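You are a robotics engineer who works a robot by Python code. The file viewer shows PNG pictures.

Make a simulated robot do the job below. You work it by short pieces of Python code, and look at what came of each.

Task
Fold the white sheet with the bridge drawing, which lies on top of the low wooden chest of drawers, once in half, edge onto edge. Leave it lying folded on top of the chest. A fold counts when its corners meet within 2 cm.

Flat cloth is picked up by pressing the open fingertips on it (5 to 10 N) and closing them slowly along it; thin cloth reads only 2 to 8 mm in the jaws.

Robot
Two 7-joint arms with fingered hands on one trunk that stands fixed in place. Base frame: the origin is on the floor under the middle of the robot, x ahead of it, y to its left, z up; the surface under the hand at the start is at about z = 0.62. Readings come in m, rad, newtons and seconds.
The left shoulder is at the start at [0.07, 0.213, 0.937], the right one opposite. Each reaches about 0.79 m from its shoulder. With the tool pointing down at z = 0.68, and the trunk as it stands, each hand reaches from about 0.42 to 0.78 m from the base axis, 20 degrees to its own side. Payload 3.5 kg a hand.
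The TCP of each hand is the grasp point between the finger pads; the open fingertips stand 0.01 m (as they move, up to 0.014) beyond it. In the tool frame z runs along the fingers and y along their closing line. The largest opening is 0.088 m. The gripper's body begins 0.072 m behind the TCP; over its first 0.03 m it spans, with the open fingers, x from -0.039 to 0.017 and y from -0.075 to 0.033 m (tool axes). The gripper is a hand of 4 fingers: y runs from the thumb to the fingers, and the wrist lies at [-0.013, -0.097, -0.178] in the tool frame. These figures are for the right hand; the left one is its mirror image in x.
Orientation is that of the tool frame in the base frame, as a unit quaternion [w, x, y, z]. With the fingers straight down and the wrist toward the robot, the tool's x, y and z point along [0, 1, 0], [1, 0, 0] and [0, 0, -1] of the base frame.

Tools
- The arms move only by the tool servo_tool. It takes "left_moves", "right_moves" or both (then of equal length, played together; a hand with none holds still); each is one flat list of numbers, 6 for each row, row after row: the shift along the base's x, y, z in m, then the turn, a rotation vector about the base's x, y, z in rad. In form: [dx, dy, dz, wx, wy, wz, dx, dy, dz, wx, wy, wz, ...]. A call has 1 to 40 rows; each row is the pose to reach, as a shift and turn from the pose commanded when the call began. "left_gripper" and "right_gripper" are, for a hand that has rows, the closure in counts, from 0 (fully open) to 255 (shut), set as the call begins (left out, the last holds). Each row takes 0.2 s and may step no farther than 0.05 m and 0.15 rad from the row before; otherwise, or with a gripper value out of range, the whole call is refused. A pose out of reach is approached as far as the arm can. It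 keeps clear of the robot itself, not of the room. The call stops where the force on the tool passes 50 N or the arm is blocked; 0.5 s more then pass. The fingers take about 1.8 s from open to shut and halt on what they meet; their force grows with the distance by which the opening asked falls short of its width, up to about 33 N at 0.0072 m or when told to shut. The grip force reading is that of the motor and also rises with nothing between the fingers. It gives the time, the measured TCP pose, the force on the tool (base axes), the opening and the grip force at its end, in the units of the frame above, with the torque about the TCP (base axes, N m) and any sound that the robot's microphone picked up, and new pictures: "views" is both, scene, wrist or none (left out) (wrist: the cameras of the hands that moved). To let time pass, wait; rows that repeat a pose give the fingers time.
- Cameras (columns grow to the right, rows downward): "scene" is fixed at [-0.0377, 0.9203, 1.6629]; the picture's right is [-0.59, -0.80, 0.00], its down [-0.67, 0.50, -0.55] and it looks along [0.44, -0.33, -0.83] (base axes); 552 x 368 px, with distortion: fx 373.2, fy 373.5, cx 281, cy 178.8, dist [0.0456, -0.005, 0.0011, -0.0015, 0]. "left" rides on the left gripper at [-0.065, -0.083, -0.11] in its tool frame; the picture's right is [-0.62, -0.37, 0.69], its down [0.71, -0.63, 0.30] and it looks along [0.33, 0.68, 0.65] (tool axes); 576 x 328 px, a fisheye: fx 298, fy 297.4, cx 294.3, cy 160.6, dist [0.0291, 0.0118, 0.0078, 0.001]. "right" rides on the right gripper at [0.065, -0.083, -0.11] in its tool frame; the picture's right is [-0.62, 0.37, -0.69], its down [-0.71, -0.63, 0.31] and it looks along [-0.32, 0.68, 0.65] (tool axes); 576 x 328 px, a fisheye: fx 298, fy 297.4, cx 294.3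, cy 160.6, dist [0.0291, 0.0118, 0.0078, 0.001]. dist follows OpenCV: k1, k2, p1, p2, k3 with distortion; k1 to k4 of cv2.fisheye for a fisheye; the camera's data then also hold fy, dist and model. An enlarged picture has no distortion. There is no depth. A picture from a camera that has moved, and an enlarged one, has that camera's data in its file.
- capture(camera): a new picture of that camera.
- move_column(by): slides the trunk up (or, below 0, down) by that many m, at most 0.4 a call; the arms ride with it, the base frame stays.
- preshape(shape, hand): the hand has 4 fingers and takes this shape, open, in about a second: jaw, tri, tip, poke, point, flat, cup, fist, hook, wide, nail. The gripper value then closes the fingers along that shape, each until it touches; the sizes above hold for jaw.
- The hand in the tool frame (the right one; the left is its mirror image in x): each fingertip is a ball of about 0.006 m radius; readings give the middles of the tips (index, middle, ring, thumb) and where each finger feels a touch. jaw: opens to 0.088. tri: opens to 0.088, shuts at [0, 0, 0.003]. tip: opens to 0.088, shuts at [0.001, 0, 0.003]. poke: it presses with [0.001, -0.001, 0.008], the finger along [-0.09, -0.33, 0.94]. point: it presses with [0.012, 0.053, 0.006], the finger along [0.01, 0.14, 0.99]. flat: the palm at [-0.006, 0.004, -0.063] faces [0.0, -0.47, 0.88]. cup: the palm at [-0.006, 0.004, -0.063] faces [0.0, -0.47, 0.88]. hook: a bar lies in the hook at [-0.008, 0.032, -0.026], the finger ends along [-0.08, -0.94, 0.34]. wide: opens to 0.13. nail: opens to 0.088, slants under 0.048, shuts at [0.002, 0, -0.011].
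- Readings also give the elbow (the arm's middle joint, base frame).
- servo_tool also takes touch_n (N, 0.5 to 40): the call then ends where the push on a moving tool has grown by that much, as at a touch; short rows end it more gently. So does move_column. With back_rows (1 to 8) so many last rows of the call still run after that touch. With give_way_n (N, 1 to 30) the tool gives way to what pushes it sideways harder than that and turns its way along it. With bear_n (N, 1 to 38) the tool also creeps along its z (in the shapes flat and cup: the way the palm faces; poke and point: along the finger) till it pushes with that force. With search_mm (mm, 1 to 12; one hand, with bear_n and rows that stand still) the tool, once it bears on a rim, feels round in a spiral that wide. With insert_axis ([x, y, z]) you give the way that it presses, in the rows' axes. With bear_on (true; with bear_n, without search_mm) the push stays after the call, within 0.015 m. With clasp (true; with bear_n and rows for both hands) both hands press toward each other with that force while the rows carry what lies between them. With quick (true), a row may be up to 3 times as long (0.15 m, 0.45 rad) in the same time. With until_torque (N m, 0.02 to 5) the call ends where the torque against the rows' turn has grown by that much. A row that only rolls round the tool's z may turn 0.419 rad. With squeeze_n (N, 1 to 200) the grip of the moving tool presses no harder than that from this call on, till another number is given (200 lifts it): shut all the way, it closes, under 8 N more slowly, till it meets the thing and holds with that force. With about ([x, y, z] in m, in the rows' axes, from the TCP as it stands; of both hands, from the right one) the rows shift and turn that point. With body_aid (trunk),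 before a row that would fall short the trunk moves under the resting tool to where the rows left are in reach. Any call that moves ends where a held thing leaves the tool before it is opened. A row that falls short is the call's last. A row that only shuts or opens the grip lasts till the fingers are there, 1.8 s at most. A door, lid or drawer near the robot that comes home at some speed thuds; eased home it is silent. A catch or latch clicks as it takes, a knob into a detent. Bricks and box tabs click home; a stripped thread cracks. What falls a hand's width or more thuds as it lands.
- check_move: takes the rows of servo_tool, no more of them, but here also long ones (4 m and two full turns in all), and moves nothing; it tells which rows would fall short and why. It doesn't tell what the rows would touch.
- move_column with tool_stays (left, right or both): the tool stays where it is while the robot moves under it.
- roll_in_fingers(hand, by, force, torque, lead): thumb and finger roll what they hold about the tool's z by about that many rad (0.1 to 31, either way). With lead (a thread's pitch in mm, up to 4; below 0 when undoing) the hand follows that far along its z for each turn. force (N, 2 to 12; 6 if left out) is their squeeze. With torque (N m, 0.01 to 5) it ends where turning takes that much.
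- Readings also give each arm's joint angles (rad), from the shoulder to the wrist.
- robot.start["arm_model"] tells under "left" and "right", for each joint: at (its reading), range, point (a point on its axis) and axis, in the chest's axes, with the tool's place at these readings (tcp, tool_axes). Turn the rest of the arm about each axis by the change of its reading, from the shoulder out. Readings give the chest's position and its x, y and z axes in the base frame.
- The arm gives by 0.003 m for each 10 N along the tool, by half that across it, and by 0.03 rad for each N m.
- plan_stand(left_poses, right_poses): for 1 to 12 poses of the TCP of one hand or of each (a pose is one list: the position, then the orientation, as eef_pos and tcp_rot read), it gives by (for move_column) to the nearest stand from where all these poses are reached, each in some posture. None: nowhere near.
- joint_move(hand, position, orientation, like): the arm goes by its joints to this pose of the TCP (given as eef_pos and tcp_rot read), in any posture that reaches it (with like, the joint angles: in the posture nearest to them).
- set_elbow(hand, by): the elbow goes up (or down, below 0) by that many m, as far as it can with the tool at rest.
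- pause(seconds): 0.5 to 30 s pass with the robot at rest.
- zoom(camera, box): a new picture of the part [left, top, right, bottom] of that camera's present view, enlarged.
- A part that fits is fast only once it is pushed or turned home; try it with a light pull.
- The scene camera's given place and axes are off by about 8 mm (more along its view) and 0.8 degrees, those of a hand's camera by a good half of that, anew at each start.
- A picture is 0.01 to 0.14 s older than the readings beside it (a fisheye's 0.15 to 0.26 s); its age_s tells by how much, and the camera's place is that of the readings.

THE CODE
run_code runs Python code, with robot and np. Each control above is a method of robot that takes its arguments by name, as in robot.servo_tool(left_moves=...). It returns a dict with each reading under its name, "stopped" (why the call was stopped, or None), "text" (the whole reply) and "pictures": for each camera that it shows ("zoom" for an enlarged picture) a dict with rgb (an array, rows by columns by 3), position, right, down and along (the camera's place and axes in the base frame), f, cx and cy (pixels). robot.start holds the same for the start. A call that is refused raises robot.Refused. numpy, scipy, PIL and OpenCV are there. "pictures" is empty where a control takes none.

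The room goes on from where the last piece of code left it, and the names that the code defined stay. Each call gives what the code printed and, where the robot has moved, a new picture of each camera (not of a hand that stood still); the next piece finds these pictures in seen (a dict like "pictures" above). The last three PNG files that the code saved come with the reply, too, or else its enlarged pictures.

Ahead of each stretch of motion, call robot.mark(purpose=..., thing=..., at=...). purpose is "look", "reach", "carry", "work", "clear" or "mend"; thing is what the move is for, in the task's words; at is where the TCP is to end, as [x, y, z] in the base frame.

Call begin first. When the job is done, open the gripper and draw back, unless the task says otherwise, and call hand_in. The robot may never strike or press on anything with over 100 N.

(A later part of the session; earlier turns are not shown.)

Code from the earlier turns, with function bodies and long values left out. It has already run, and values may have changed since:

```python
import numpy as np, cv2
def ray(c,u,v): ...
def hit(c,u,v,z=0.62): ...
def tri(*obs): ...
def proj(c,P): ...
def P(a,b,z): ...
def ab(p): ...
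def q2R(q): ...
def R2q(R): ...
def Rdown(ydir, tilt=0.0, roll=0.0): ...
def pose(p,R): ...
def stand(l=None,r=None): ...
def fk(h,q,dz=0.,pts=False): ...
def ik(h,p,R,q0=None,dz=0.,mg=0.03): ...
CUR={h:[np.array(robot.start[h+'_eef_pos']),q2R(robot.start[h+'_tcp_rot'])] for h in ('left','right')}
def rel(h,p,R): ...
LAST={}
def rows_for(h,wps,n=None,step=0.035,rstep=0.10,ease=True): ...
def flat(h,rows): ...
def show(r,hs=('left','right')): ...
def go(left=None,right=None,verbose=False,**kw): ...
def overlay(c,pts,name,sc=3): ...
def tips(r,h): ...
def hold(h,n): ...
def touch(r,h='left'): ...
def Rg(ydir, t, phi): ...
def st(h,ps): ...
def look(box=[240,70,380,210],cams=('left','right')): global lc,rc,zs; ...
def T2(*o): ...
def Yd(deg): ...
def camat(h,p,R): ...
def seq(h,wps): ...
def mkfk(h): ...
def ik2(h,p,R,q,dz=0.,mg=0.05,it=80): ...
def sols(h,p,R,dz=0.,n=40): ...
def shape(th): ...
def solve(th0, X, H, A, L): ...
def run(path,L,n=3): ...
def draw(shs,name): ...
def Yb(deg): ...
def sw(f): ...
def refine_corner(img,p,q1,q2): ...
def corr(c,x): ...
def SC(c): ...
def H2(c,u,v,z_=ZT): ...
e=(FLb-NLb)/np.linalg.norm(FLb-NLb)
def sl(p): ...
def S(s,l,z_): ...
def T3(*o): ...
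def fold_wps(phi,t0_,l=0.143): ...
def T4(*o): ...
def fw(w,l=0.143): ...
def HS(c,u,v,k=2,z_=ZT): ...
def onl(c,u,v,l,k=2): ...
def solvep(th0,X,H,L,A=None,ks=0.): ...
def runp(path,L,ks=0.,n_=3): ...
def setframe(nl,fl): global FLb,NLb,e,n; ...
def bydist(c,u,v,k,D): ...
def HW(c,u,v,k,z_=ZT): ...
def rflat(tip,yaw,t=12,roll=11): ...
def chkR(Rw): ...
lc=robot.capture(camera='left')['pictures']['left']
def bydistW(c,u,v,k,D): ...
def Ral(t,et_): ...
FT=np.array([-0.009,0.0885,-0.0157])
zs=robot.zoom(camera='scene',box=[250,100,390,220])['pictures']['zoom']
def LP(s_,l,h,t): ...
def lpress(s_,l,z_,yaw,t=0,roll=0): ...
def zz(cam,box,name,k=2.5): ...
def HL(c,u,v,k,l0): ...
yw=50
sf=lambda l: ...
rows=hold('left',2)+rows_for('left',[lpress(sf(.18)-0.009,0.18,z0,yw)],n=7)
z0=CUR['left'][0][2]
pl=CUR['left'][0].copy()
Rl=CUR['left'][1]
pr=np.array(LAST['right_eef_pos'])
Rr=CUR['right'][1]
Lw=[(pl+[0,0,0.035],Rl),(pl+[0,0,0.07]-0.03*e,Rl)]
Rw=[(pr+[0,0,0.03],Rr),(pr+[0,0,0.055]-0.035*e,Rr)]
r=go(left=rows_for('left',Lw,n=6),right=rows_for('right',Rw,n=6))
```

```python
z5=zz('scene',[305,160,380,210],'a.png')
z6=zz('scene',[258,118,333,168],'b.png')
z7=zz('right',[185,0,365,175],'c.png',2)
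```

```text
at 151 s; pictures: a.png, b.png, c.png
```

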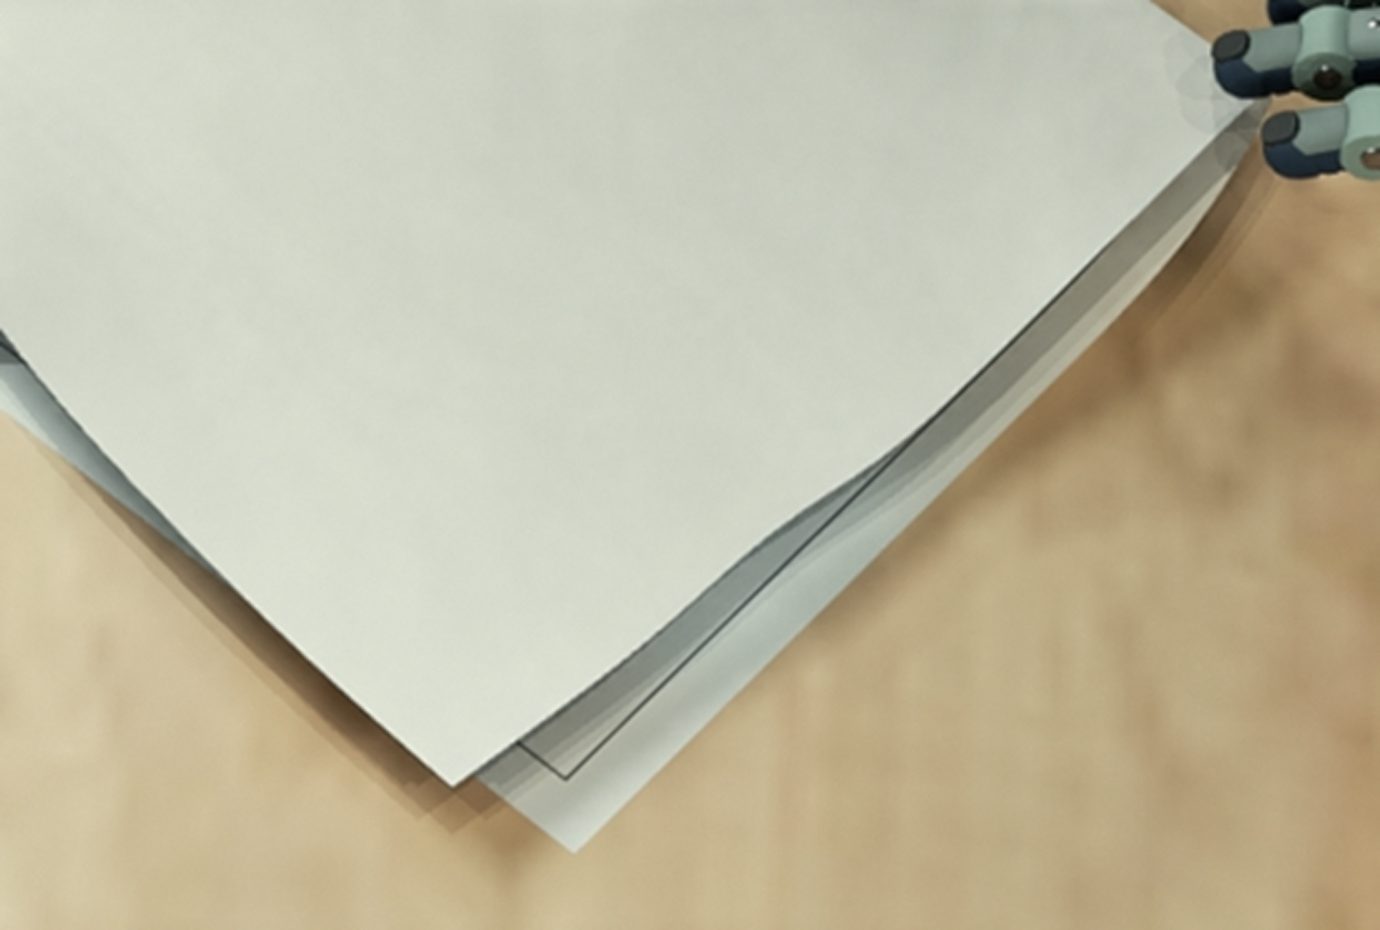

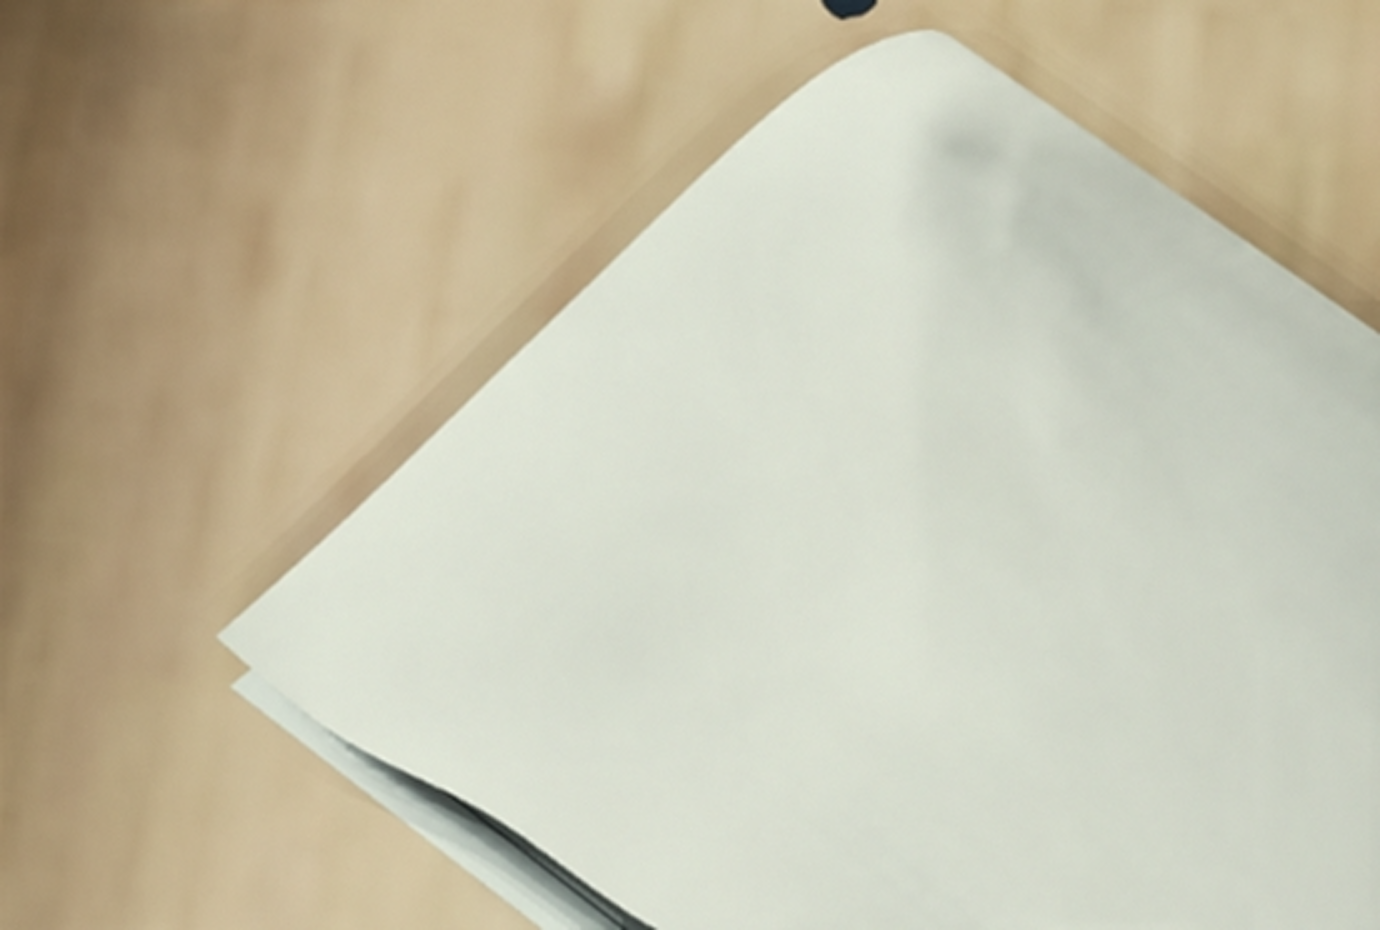

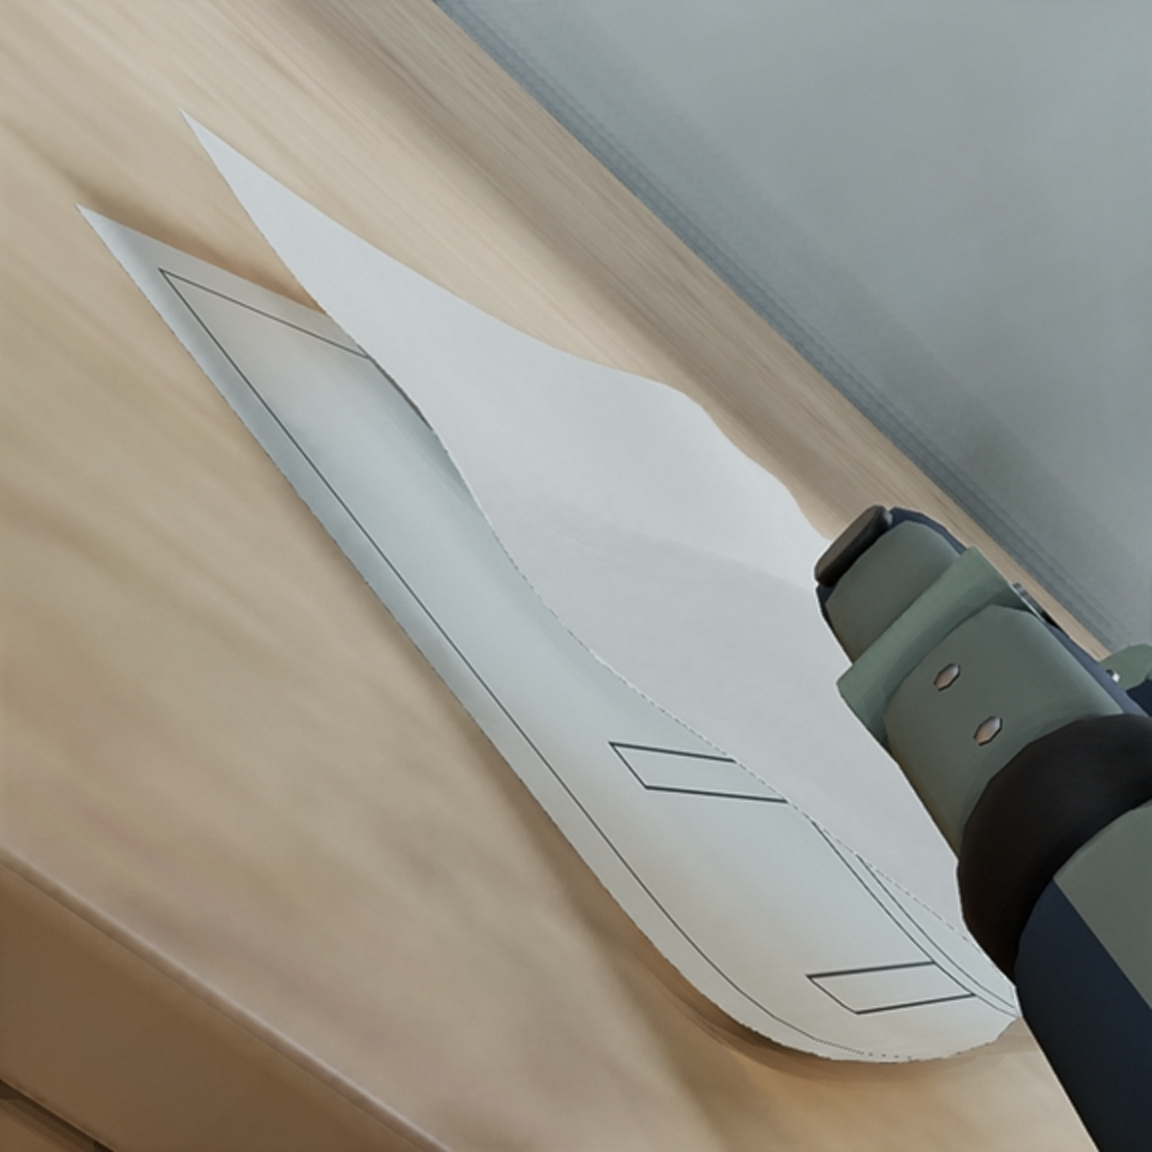

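```python
c5=SC(z5);c6=SC(z6)
A,ea=T4((c5,573,853,2.5),(z7,76,204,2));B,eb=T4((c5,453,788,2.5),(z7,180,107,2))
print('lower near',A,ea,'flap near',B,eb,'d',B-A,np.linalg.norm(B-A))
print('frame corner',T4((c5,566,778,2.5),(z7,160,269,2)))
print('far lower',HS(c6,231,687,2.5,0.62),'flap',[HS(c6,216,636,2.5,z_) for z_ in (0.62,0.625,0.63)])
# edge shapes by curve-curve triangulation
def curve3(cA,ptsA,kA,cB,ptsB,kB):
    ptsB=np.array(ptsB,float);t=np.linspace(0,len(ptsB)-1,400)
    PB=np.c_[np.interp(t,range(len(ptsB)),ptsB[:,0]),np.interp(t,range(len(ptsB)),ptsB[:,1])]
    out=[]
    for p in ptsA:
        best=min(((T4((cA,*p,kA),(cB,*q,kB))) for q in PB),key=lambda x:np.sum(np.abs(x[1])))
        out.append(best[0]);print(p,best[0],best[1])
    return np.array(out)
flapS=[(453,788),(520,740),(620,660),(760,540),(880,462),(940,412),(1100,255),(1250,110)]
flapR=[(180,107),(250,215),(325,315),(410,400),(450,455),(500,545),(560,625),(640,695),(735,762),(860,855),(960,930),(1015,985)]
curve3(z7,flapR,2,c5,flapS,2.5);
lowS=[(573,853),(800,635),(1000,440),(1130,310),(1200,230),(1245,160),(1270,100)]
lowR=[(76,204),(350,555),(600,880),(700,995),(800,1050),(900,1062),(980,1045),(1018,1018)]
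curve3(z7,lowR,2,c5,lowS,2.5);
print(HS(c6,935,32,2.5,0.645),HS(SC(zs),700,250,2,0.645),HS(SC(zs),895,385,2,0.645))
```

```text
lower near [ 0.0063 -0.0131  0.6204] [0.0014, 0.0014] flap near [-0.0055  0.0062  0.637 ] [0.0017, 0.0017] d [-0.0118  0.0193  0.0167] 0.028060515520100943
frame corner (array([ 0.0175, -0.0034,  0.6204]), [0.0012, 0.0012])
far lower [0.0199 0.2808 0.62  ] flap [array([0.0271, 0.2912, 0.62  ]), array([0.0243, 0.2885, 0.625 ]), array([0.0215, 0.2858, 0.63  ])]
(180, 107) [0.0001 0.0025 0.6394] [0.0, 0.0]
(250, 215) [ 0.0254 -0.0008  0.6378] [0.0, 0.0]
(325, 315) [ 0.0488 -0.0034  0.6375] [0.0001, 0.0001]
(410, 400) [ 0.0726 -0.008   0.6407] [0.0, 0.0]
(450, 455) [ 0.0852 -0.0111  0.641 ] [0.0, 0.0]
(500, 545) [ 0.1014 -0.0132  0.6388] [0.0, 0.0]
(560, 625) [ 0.1171 -0.0147  0.6385] [0.0001, 0.0001]
(640, 695) [ 0.1333 -0.0162  0.6413] [0.0001, 0.0001]
(735, 762) [ 0.1504 -0.0185  0.6463] [0.0, 0.0]
(860, 855) [ 0.1716 -0.0211  0.6517] [0.0001, 0.0001]
(960, 930) [ 0.1877 -0.0234  0.6559] [0.0001, 0.0001]
(1015, 985) [ 0.1945 -0.0217  0.654 ] [0.0031, 0.0031]
(76, 204) [ 0.0099 -0.015   0.6222] [0.0001, 0.0001]
(350, 555) [ 0.0876 -0.0199  0.6228] [0.0001, 0.0001]
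(600, 880) [ 0.1494 -0.023   0.6225] [0.0001, 0.0001]
(700, 995) [ 0.1706 -0.0237  0.6236] [0.0001, 0.0001]
(800, 1050) [ 0.1852 -0.0244  0.63  ] [0.0, 0.0]
(900, 1062) [ 0.1949 -0.0239  0.6392] [0.0, 0.0]
(980, 1045) [ 0.1996 -0.0229  0.6481] [0.0001, 0.0001]
(1018, 1018) [ 0.1987 -0.0232  0.6527] [0.0021, 0.0021]
[0.2198 0.2715 0.645 ] [0.2125 0.1182 0.645 ] [ 0.2059 -0.0059  0.645 ]
at 151 s; pictures: none, as the robot has not moved
```

```python
z8=zz('scene',[266,148,356,208],'a.png')
```

```text
at 151 s; pictures: a.png
```

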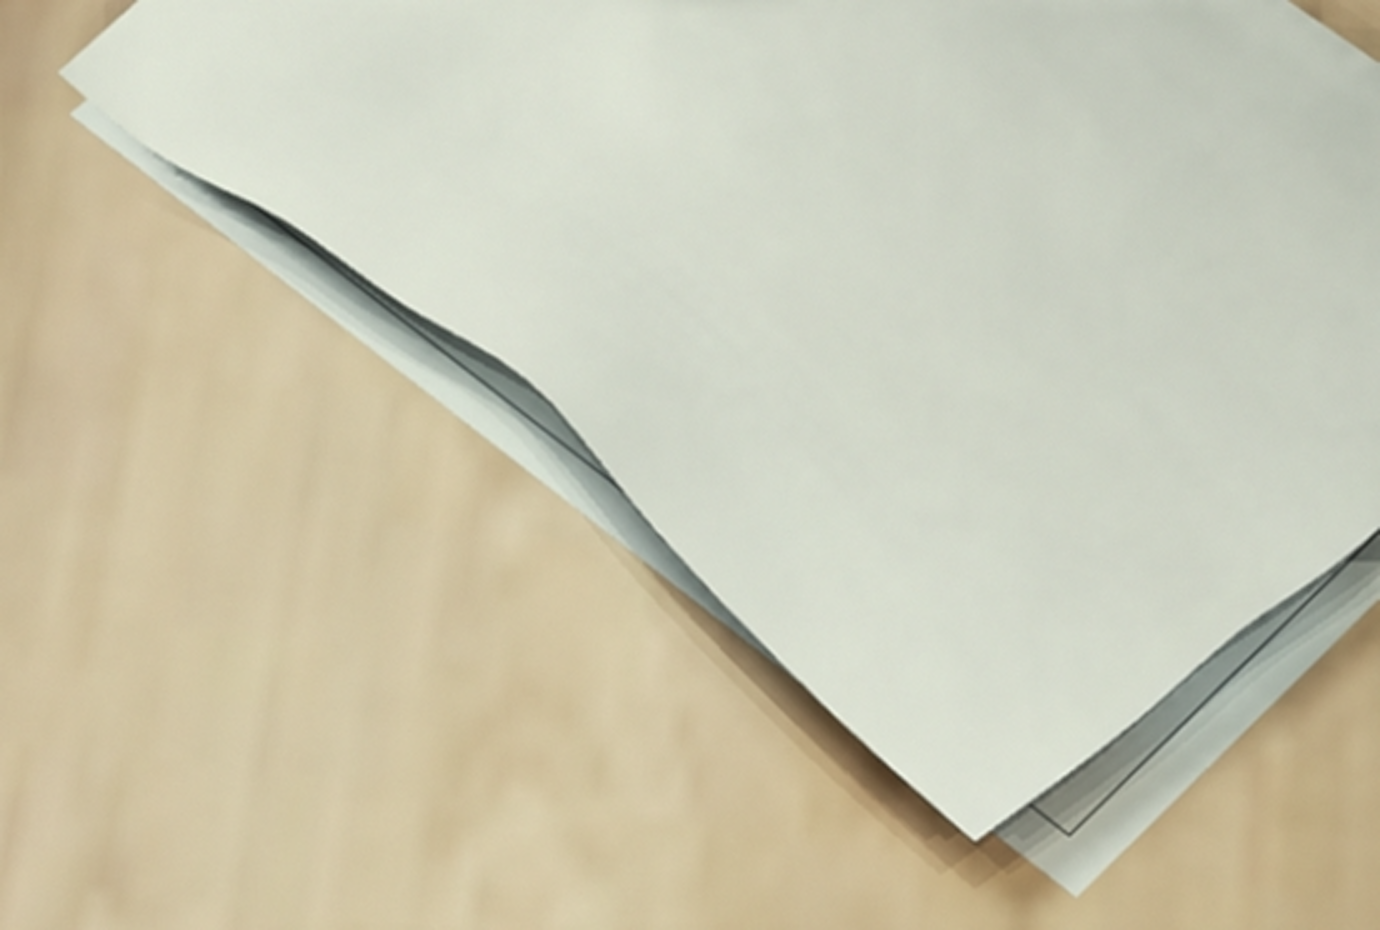

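```python
c8=SC(z8)
eS=[(977,842),(880,760),(780,665),(690,575),(620,487),(555,403),(500,358),(400,303),(320,245),(260,205),(180,168),(110,115),(59,72)]
eR=[(180,107),(260,168),(350,228),(450,292),(540,343),(610,368),(665,386),(700,410),(735,448),(775,478),(800,510),(822,540)]
E=curve3(z7,eR,2,c8,eS,2.5)
print(sl(z7['position']),sl(c8['position']))
```

```text
(180, 107) [-0.0064  0.0093  0.6372] [0.0, 0.0]
(260, 168) [-0.0035  0.028   0.635 ] [0.0001, 0.0001]
(350, 228) [0.0003 0.0512 0.6337] [0.0001, 0.0001]
(450, 292) [0.0056 0.0796 0.6327] [0.0001, 0.0001]
(540, 343) [0.012  0.106  0.6333] [0.0, 0.0]
(610, 368) [0.017  0.1265 0.6366] [0.0, 0.0]
(665, 386) [0.0202 0.1451 0.6394] [0.0, 0.0]
(700, 410) [0.0208 0.1649 0.6379] [0.0, 0.0]
(735, 448) [0.0217 0.1914 0.6331] [0.0001, 0.0001]
(775, 478) [0.0231 0.2198 0.6304] [0.0, 0.0]
(800, 510) [0.0225 0.2494 0.6242] [0.0, 0.0]
(822, 540) [0.0258 0.2697 0.6193] [0.0001, 0.0001]
[ 0.2178 -0.2204  0.7117] [-0.5533 -0.2724  1.6612]
at 151 s; pictures: none, as the robot has not moved
```

```python
ft=np.array([[0.0107,0.0808,-0.0207],[-0.0092,0.0912,-0.0197],[-0.0275,0.0849,-0.0239],[0.0339,0.0471,-0.0403]])
r0=robot.check_move(right_moves=seq('right',[(CUR['right'][0],CUR['right'][1])]))
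print(LAST['right_fingertips'],FT)
ft=np.array(LAST['right_fingertips'])
for yaw_,t,ro in ((84,19,11),(84,19,6),(84,14,6),(84,14,9),(90,14,7),(78,16,7)):
    p,R=rflat(S(0.138,-0.011,0.626),yaw_,t,ro)
    Rw=[rflat(S(0.15,-0.05,0.66),yaw_,t,ro),rflat(S(0.138,-0.03,0.635),yaw_,t,ro),(p,R)]
    print(yaw_,t,ro,[np.round(sl(p+R.apply(x)),3).tolist() for x in ft],chkR(Rw)[:150])
```

```text
[[0.0107, 0.0808, -0.0207], [-0.0088, 0.088, -0.0176], [-0.0265, 0.0818, -0.02], [0.0339, 0.0471, -0.0403]] [-0.009   0.0885 -0.0157]
84 19 11 [[0.125, -0.028, 0.632], [0.139, -0.012, 0.628], [0.157, -0.01, 0.625], [0.124, -0.071, 0.644]] every row is in reach
84 19 6 [[0.125, -0.028, 0.63], [0.138, -0.012, 0.628], [0.157, -0.01, 0.626], [0.123, -0.072, 0.64]] every row is in reach
84 14 6 [[0.125, -0.028, 0.631], [0.138, -0.012, 0.628], [0.157, -0.009, 0.627], [0.123, -0.071, 0.644]] every row is in reach
84 14 9 [[0.125, -0.028, 0.632], [0.139, -0.012, 0.628], [0.157, -0.009, 0.626], [0.124, -0.071, 0.646]] every row is in reach
90 14 7 [[0.127, -0.029, 0.631], [0.139, -0.012, 0.628], [0.157, -0.007, 0.626], [0.13, -0.072, 0.645]] every row is in reach
78 16 7 [[0.123, -0.026, 0.631], [0.138, -0.012, 0.628], [0.157, -0.012, 0.626], [0.117, -0.069, 0.643]] right hand would fall short: row 1 (row 1: the arm would meet the robot's body; short by 0.015 m and 0.035 rad; another posture of the arm reaches the
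at 151 s; pictures: scene
```

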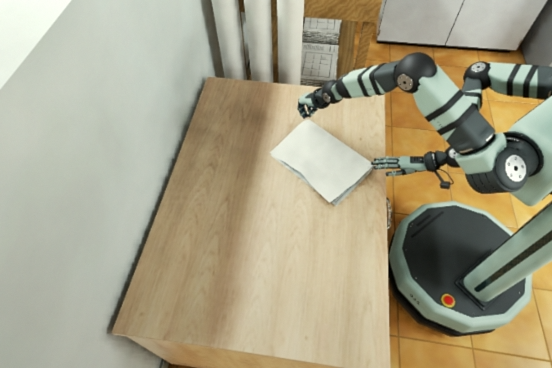

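```python
RA=(84,15,5)
Rw=[rflat(S(0.175,-0.046,0.672),84,18,9),rflat(S(0.145,-0.048,0.645),*RA),rflat(S(0.138,-0.033,0.632),*RA)]
Lw=[lpress(0.12,0.205,0.70,50),lpress(0.042,0.148,0.668,50)]
chk=robot.check_move(left_moves=seq('left',[Lw[0],Lw[1],Lw[1]]),right_moves=seq('right',Rw))['text'];print(chk[:200])
if chk.startswith('every'):
    robot.mark(purpose='mend',thing='skewed flap of the folded sheet: hold the lower half, reach for the flap',at=[float(x) for x in S(0.042,0.148,0.634)])
    r=go(left=rows_for('left',Lw,n=10),right=rows_for('right',Rw,n=10))
    print([sl(t) for t in tips(r,'right')])
    look(box=[250,105,390,215])
    z7=zz('right',[185,0,365,175],'c.png',2)
```

```text
every row is in reach
left fingertips at the last pose, as now bent (base frame): [[0.5, 0.42, 0.66], [0.5, 0.434, 0.66], [0.498, 0.448, 0.663], [0.495, 0.426, 0.661]]
right fingertips at the last pos
t 153.2 stopped: None
left ab [0.0712 0.1774 0.6635] F [0.5, -0.3, 0.5] w 0.0 g 8.5 q [2.347, 0.476, -0.428, 1.838, -0.312, 0.175, -0.485]
right ab [ 0.0282 -0.1081  0.5946] F [0.4, 0.2, 0.2] w 0.0804 g 0.0 q [1.002, -0.227, 1.325, 1.756, 0.466, 1.325, -1.162]
[array([ 0.1252, -0.0508,  0.6366]), array([ 0.1387, -0.035 ,  0.6337]), array([ 0.1575, -0.0327,  0.6328]), array([ 0.1229, -0.0944,  0.6487])]
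at 153 s; pictures: scene, right, left, a.png, b.png, c.png
```

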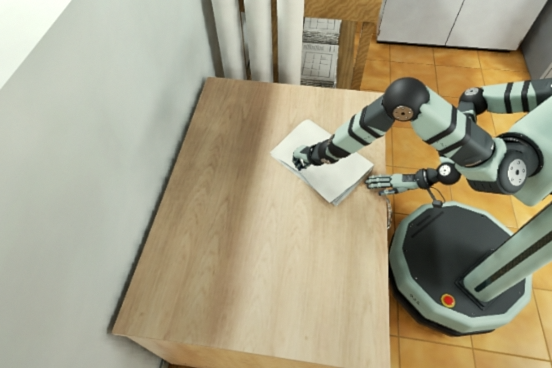

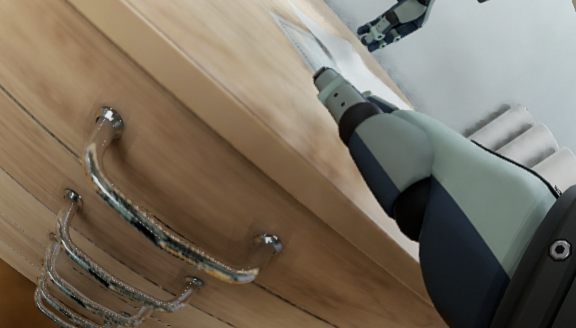

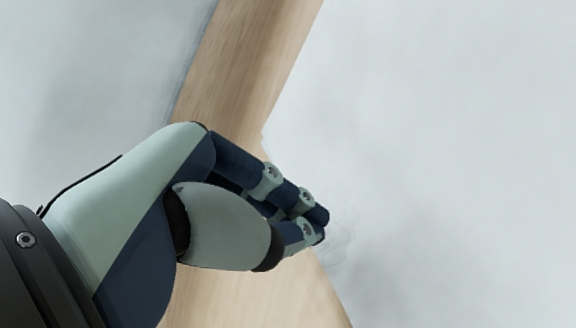

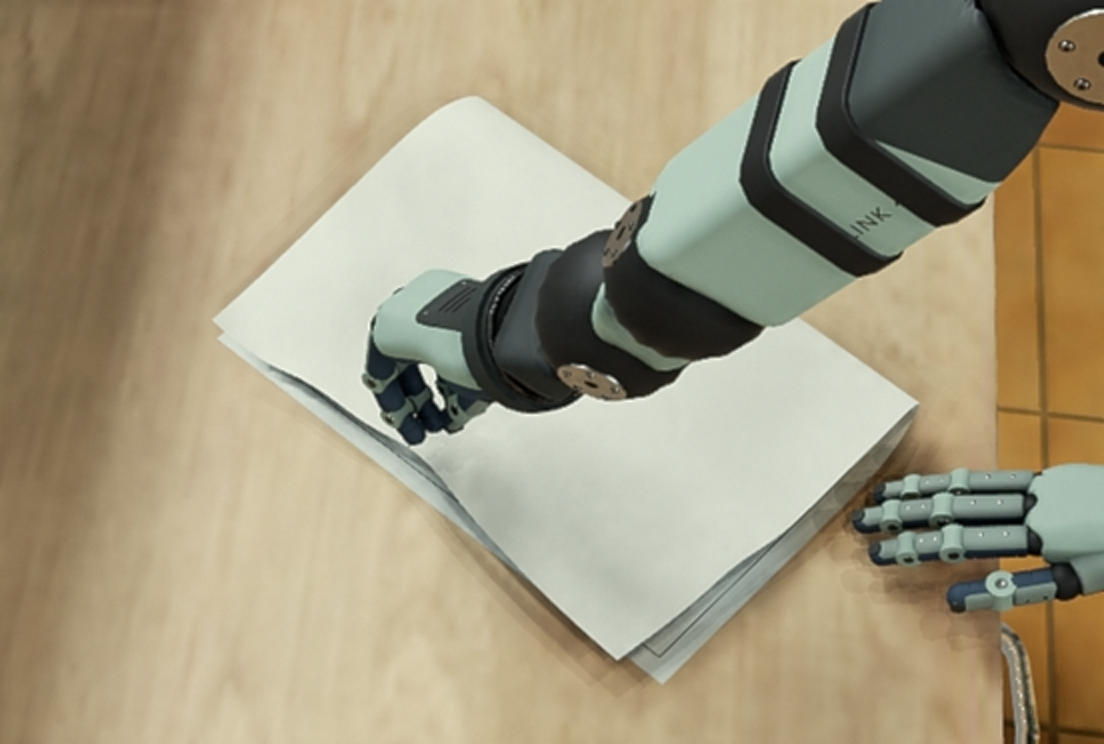

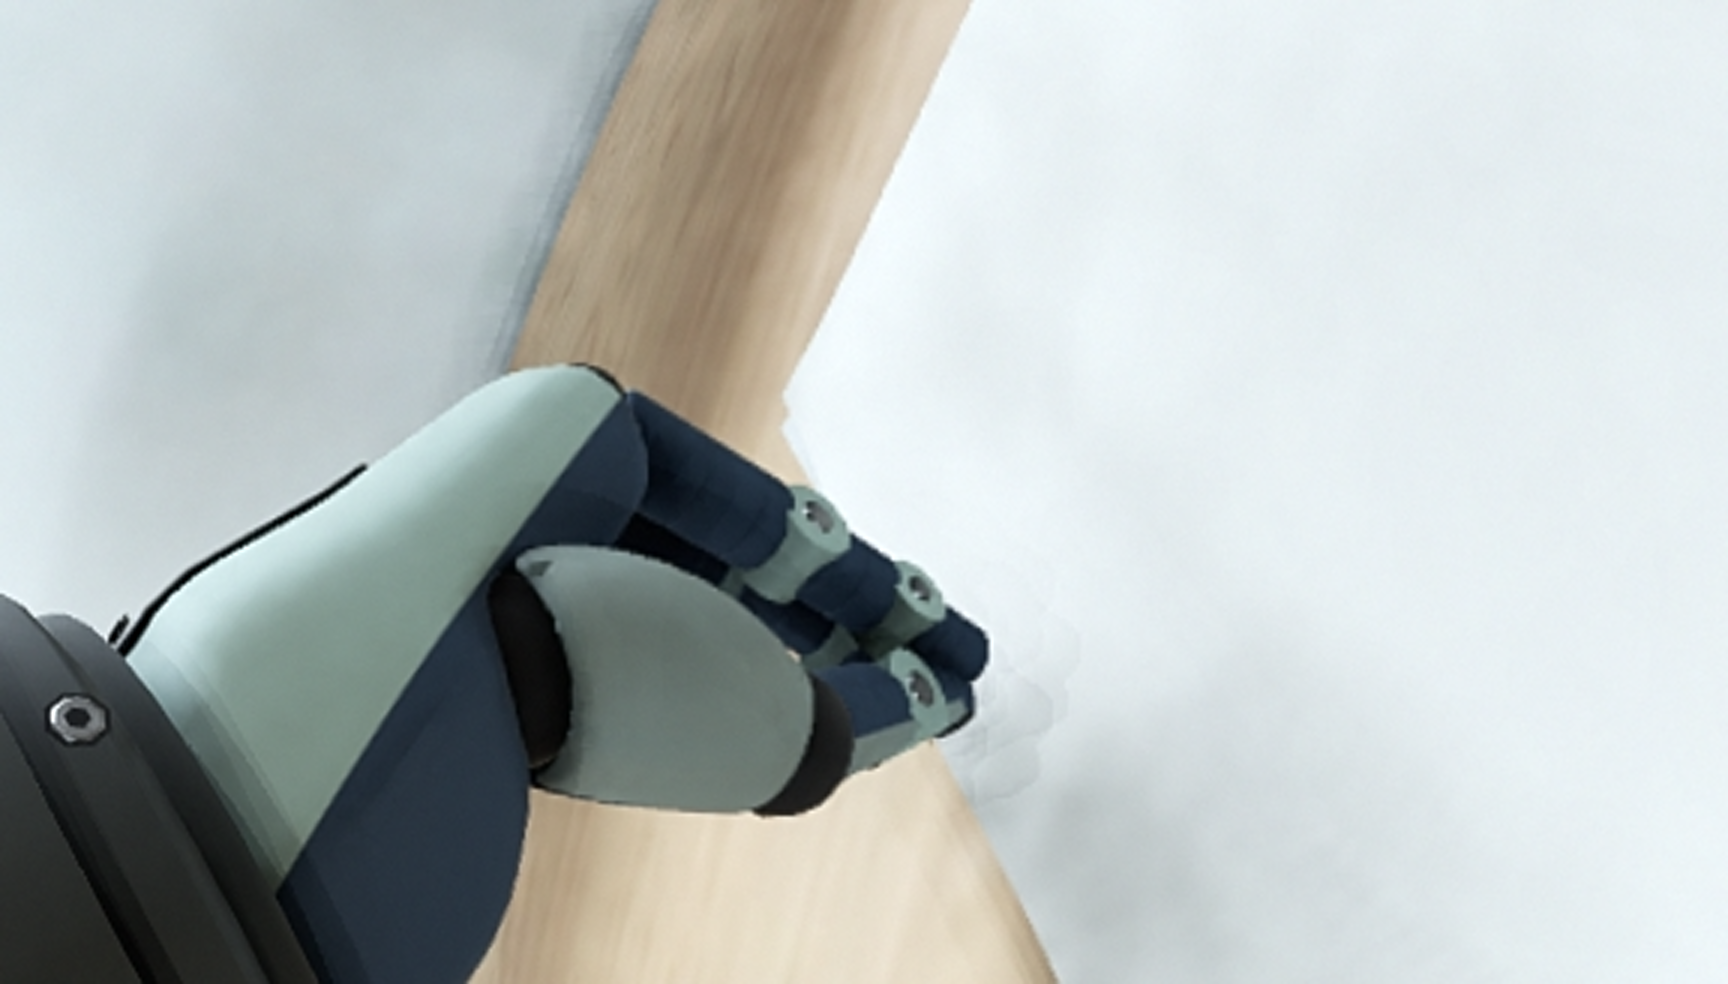

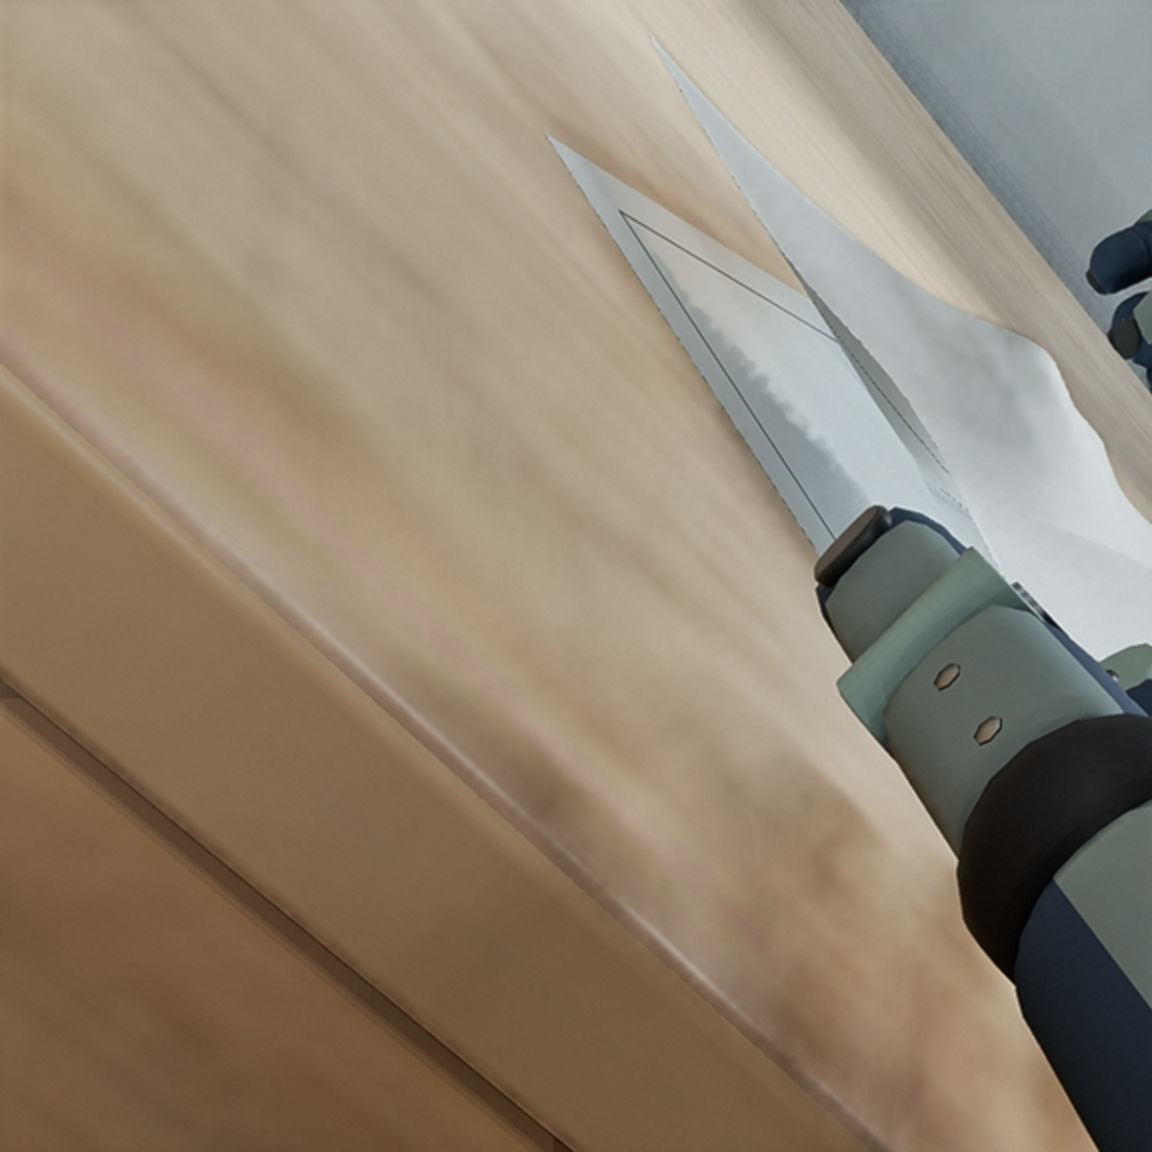

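```python
print(T4((c5,573,853,2.5),(z7,546,134,2)),T4((c5,453,788,2.5),(z7,648,33,2)))
robot.mark(purpose='mend',thing='hold the lower half of the sheet',at=[float(x) for x in rflat(S(0.138,-0.008,0.624),*RA)[0]])
r=go(right=rows_for('right',[rflat(S(0.138,-0.009,0.6305),*RA)],n=3,ease=False))
r=go(right=rows_for('right',[rflat(S(0.138,-0.008,0.620),*RA)],n=3,ease=False),touch_n=2.5)
print([sl(t) for t in tips(r,'right')]);touch(r,'right')
look(box=[250,105,390,215])
z7=zz('right',[235,0,415,175],'c.png',2)
```

```text
(array([ 0.0073, -0.0128,  0.6199]), [0.0019, 0.0019]) (array([-0.0044,  0.0065,  0.6359]), [0.002, 0.002])
t 154.3 stopped: None
right ab [ 0.0424 -0.0865  0.5925] F [0.0, -0.7, 0.2] w 0.0804 g 0.1 q [1.038, -0.222, 1.335, 1.696, 0.457, 1.244, -1.168]
t 155.5 stopped: stopped in row 3 (right hand): the force on the tool changed by as much as was asked; the commanded pose now lies on the row's line, as far along as the tool got
right ab [ 0.0426 -0.0857  0.5873] F [0.0, -0.3, 1.0] w 0.0804 g 0.1 q [1.052, -0.227, 1.306, 1.684, 0.435, 1.232, -1.157]
[array([ 0.1246, -0.0243,  0.6295]), array([ 0.1364, -0.007 ,  0.6269]), array([ 0.1581, -0.0062,  0.6263]), array([ 0.1224, -0.068 ,  0.6415])]
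['right_fingertips: [[0.0107, 0.0808, -0.0207], [-0.0079, 0.0901, -0.0172], [-0.0275, 0.0814, -0.0208], [0.0339, 0.0471, -0.0403]]']
at 156 s; pictures: scene, right, a.png, b.png, c.png
```

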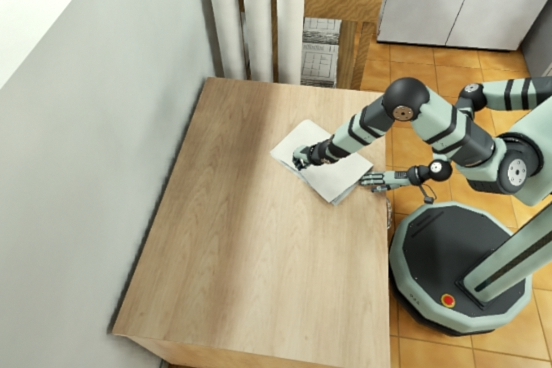

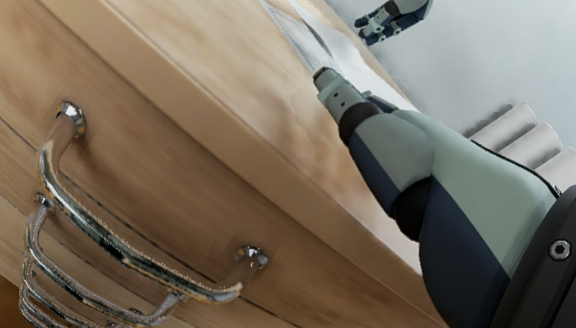

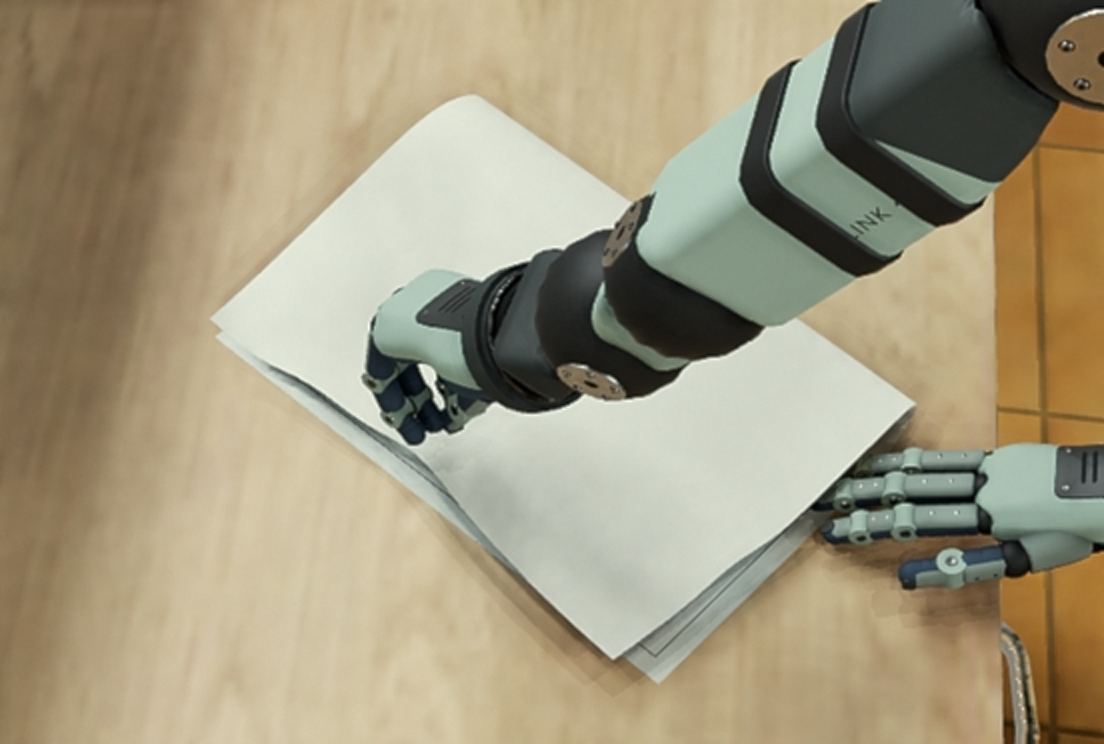

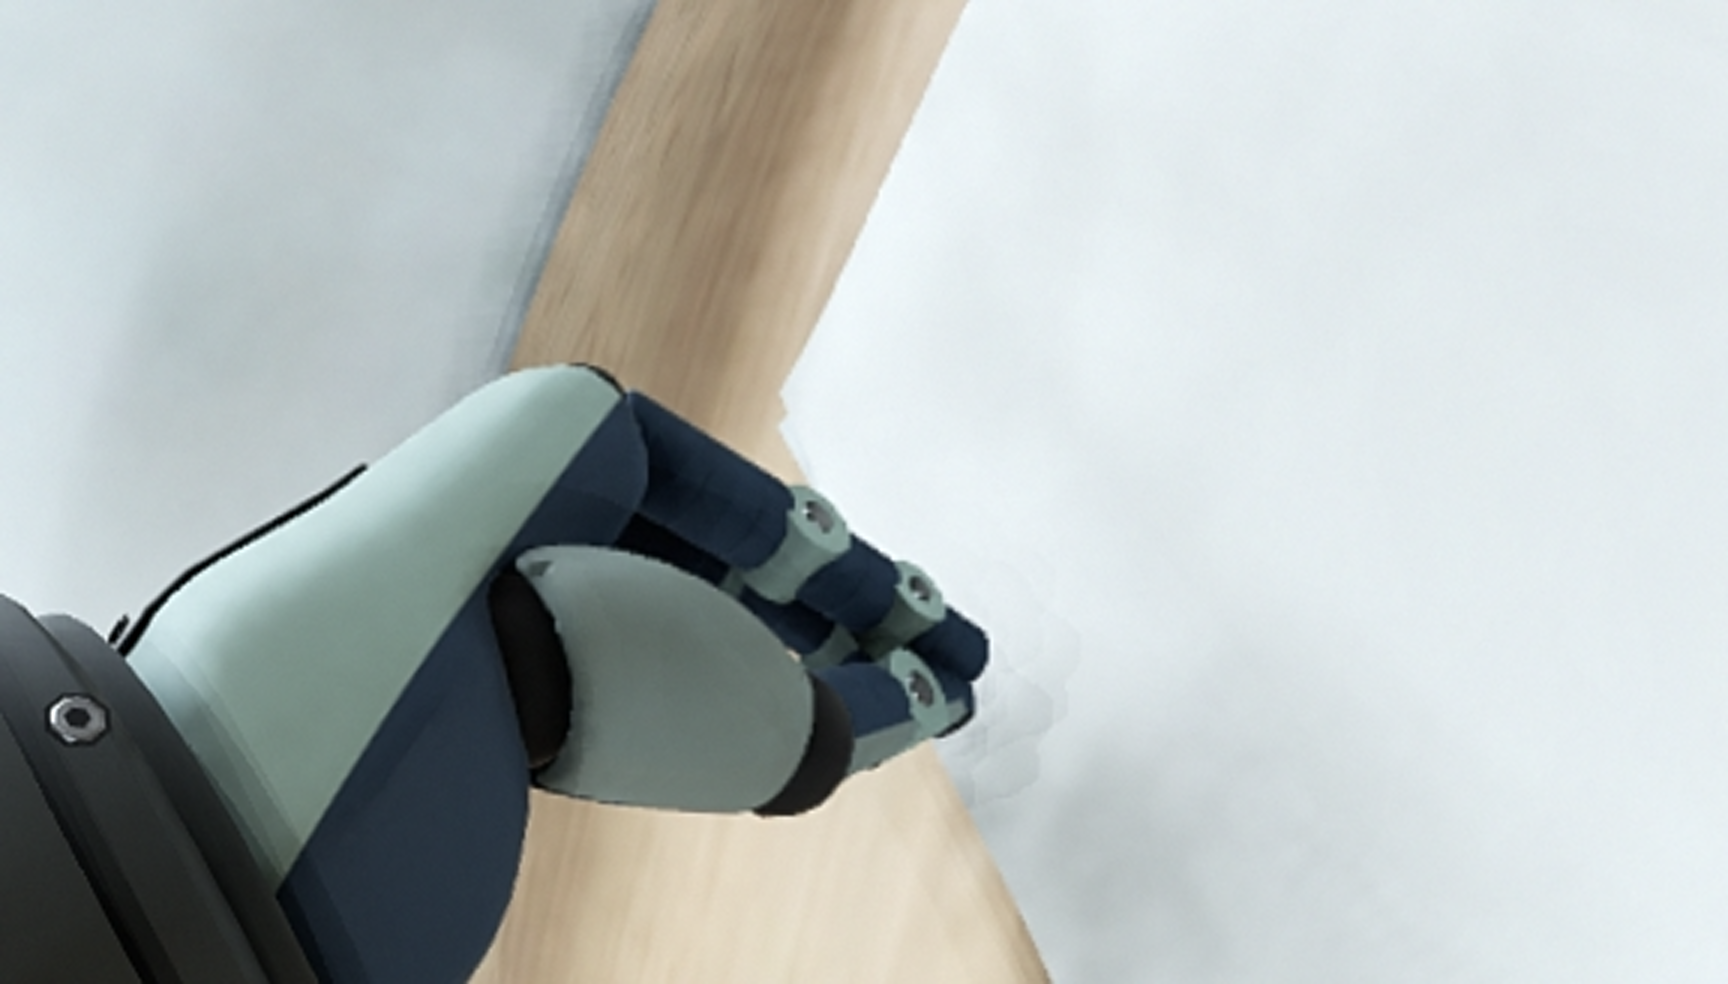

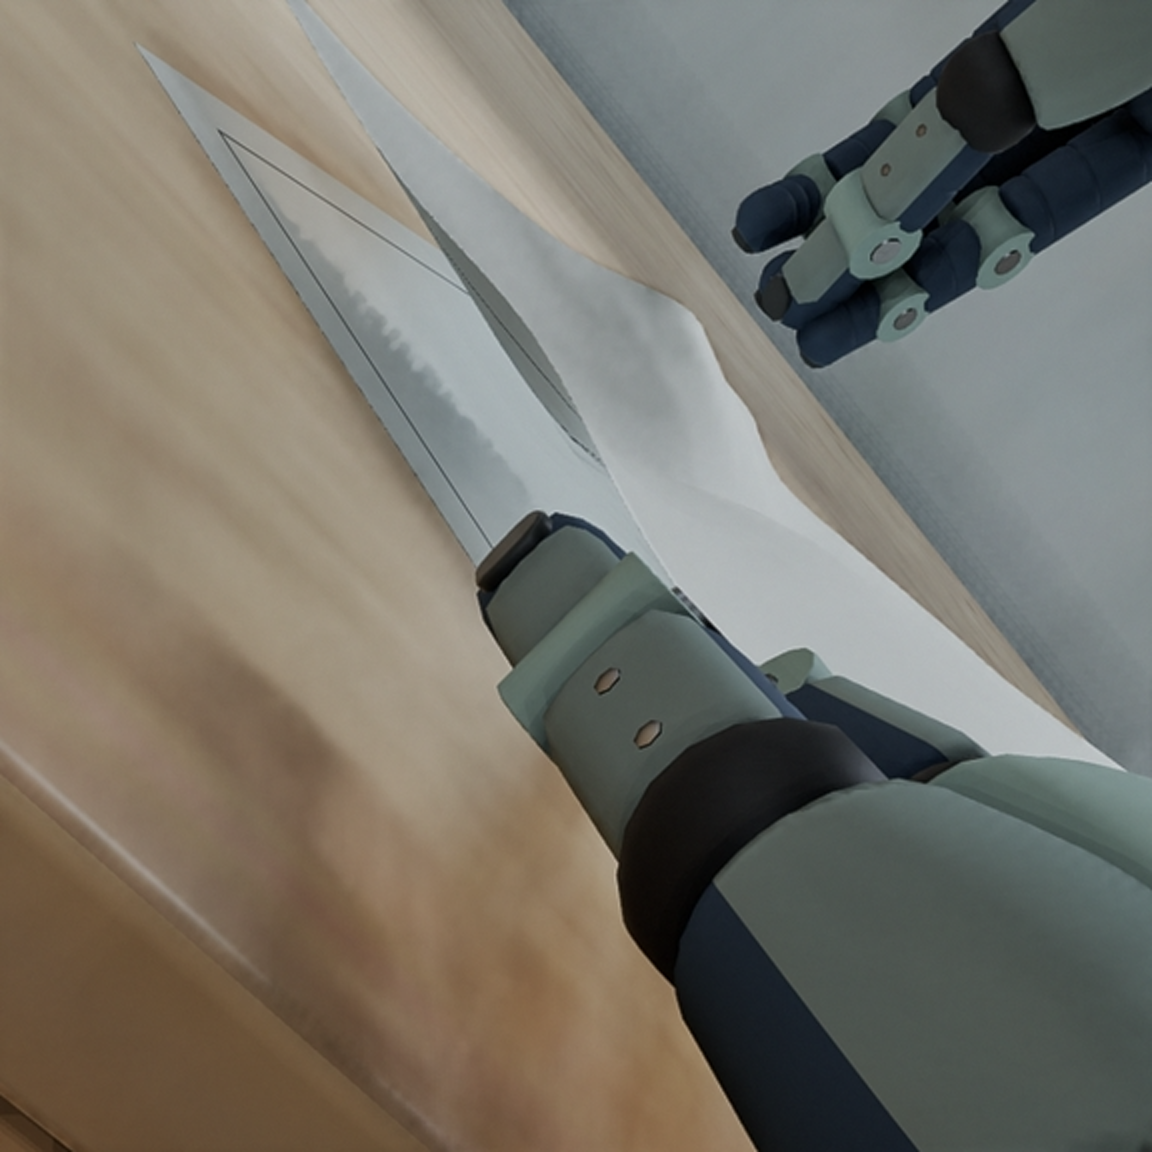

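```python
robot.mark(purpose='mend',thing='slide the flap square onto the lower half',at=[float(x) for x in S(0.045,0.136,0.634)])
pr,Rr=CUR['right']
r=go(left=rows_for('left',[lpress(0.041,0.15,0.634,50)],n=5),right=rows_for('right',[(pr-[0,0,0.0015],Rr)],n=5))
print([sl(t) for t in tips(r,'left')])
za=zz('scene',[262,140,372,212],'a.png')
zb=zz('right',[235,0,415,175],'b.png',2)
r=go(left=rows_for('left',[lpress(0.045,0.136,0.634,51.5)],n=4))
print([sl(t) for t in tips(r,'left')])
z8=zz('scene',[262,140,372,212],'c.png')
```

```text
t 157.0 stopped: None
left ab [0.0716 0.1801 0.6311] F [0.1, 1.9, 3.7] w 0.0 g 8.6 q [2.236, 0.51, -0.384, 1.78, -0.325, 0.223, -0.494]
right ab [ 0.0417 -0.0881  0.5859] F [1.3, -0.8, 2.3] w 0.0804 g 0.0 q [1.051, -0.227, 1.309, 1.682, 0.442, 1.227, -1.161]
[array([0.0459, 0.1499, 0.6285]), array([0.0313, 0.1535, 0.6274]), array([0.0187, 0.1526, 0.631 ]), array([0.037 , 0.149 , 0.6295])]
t 160.7 stopped: None
left ab [0.0673 0.166  0.6302] F [2.0, 0.8, 2.8] w 0.0 g 7.6 q [2.258, 0.497, -0.391, 1.852, -0.311, 0.276, -0.487]
[array([0.0501, 0.1359, 0.6275]), array([0.0355, 0.1396, 0.6256]), array([0.0229, 0.1381, 0.6302]), array([0.0413, 0.1348, 0.6286])]
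at 161 s; pictures: scene, left, a.png, b.png, c.png
```

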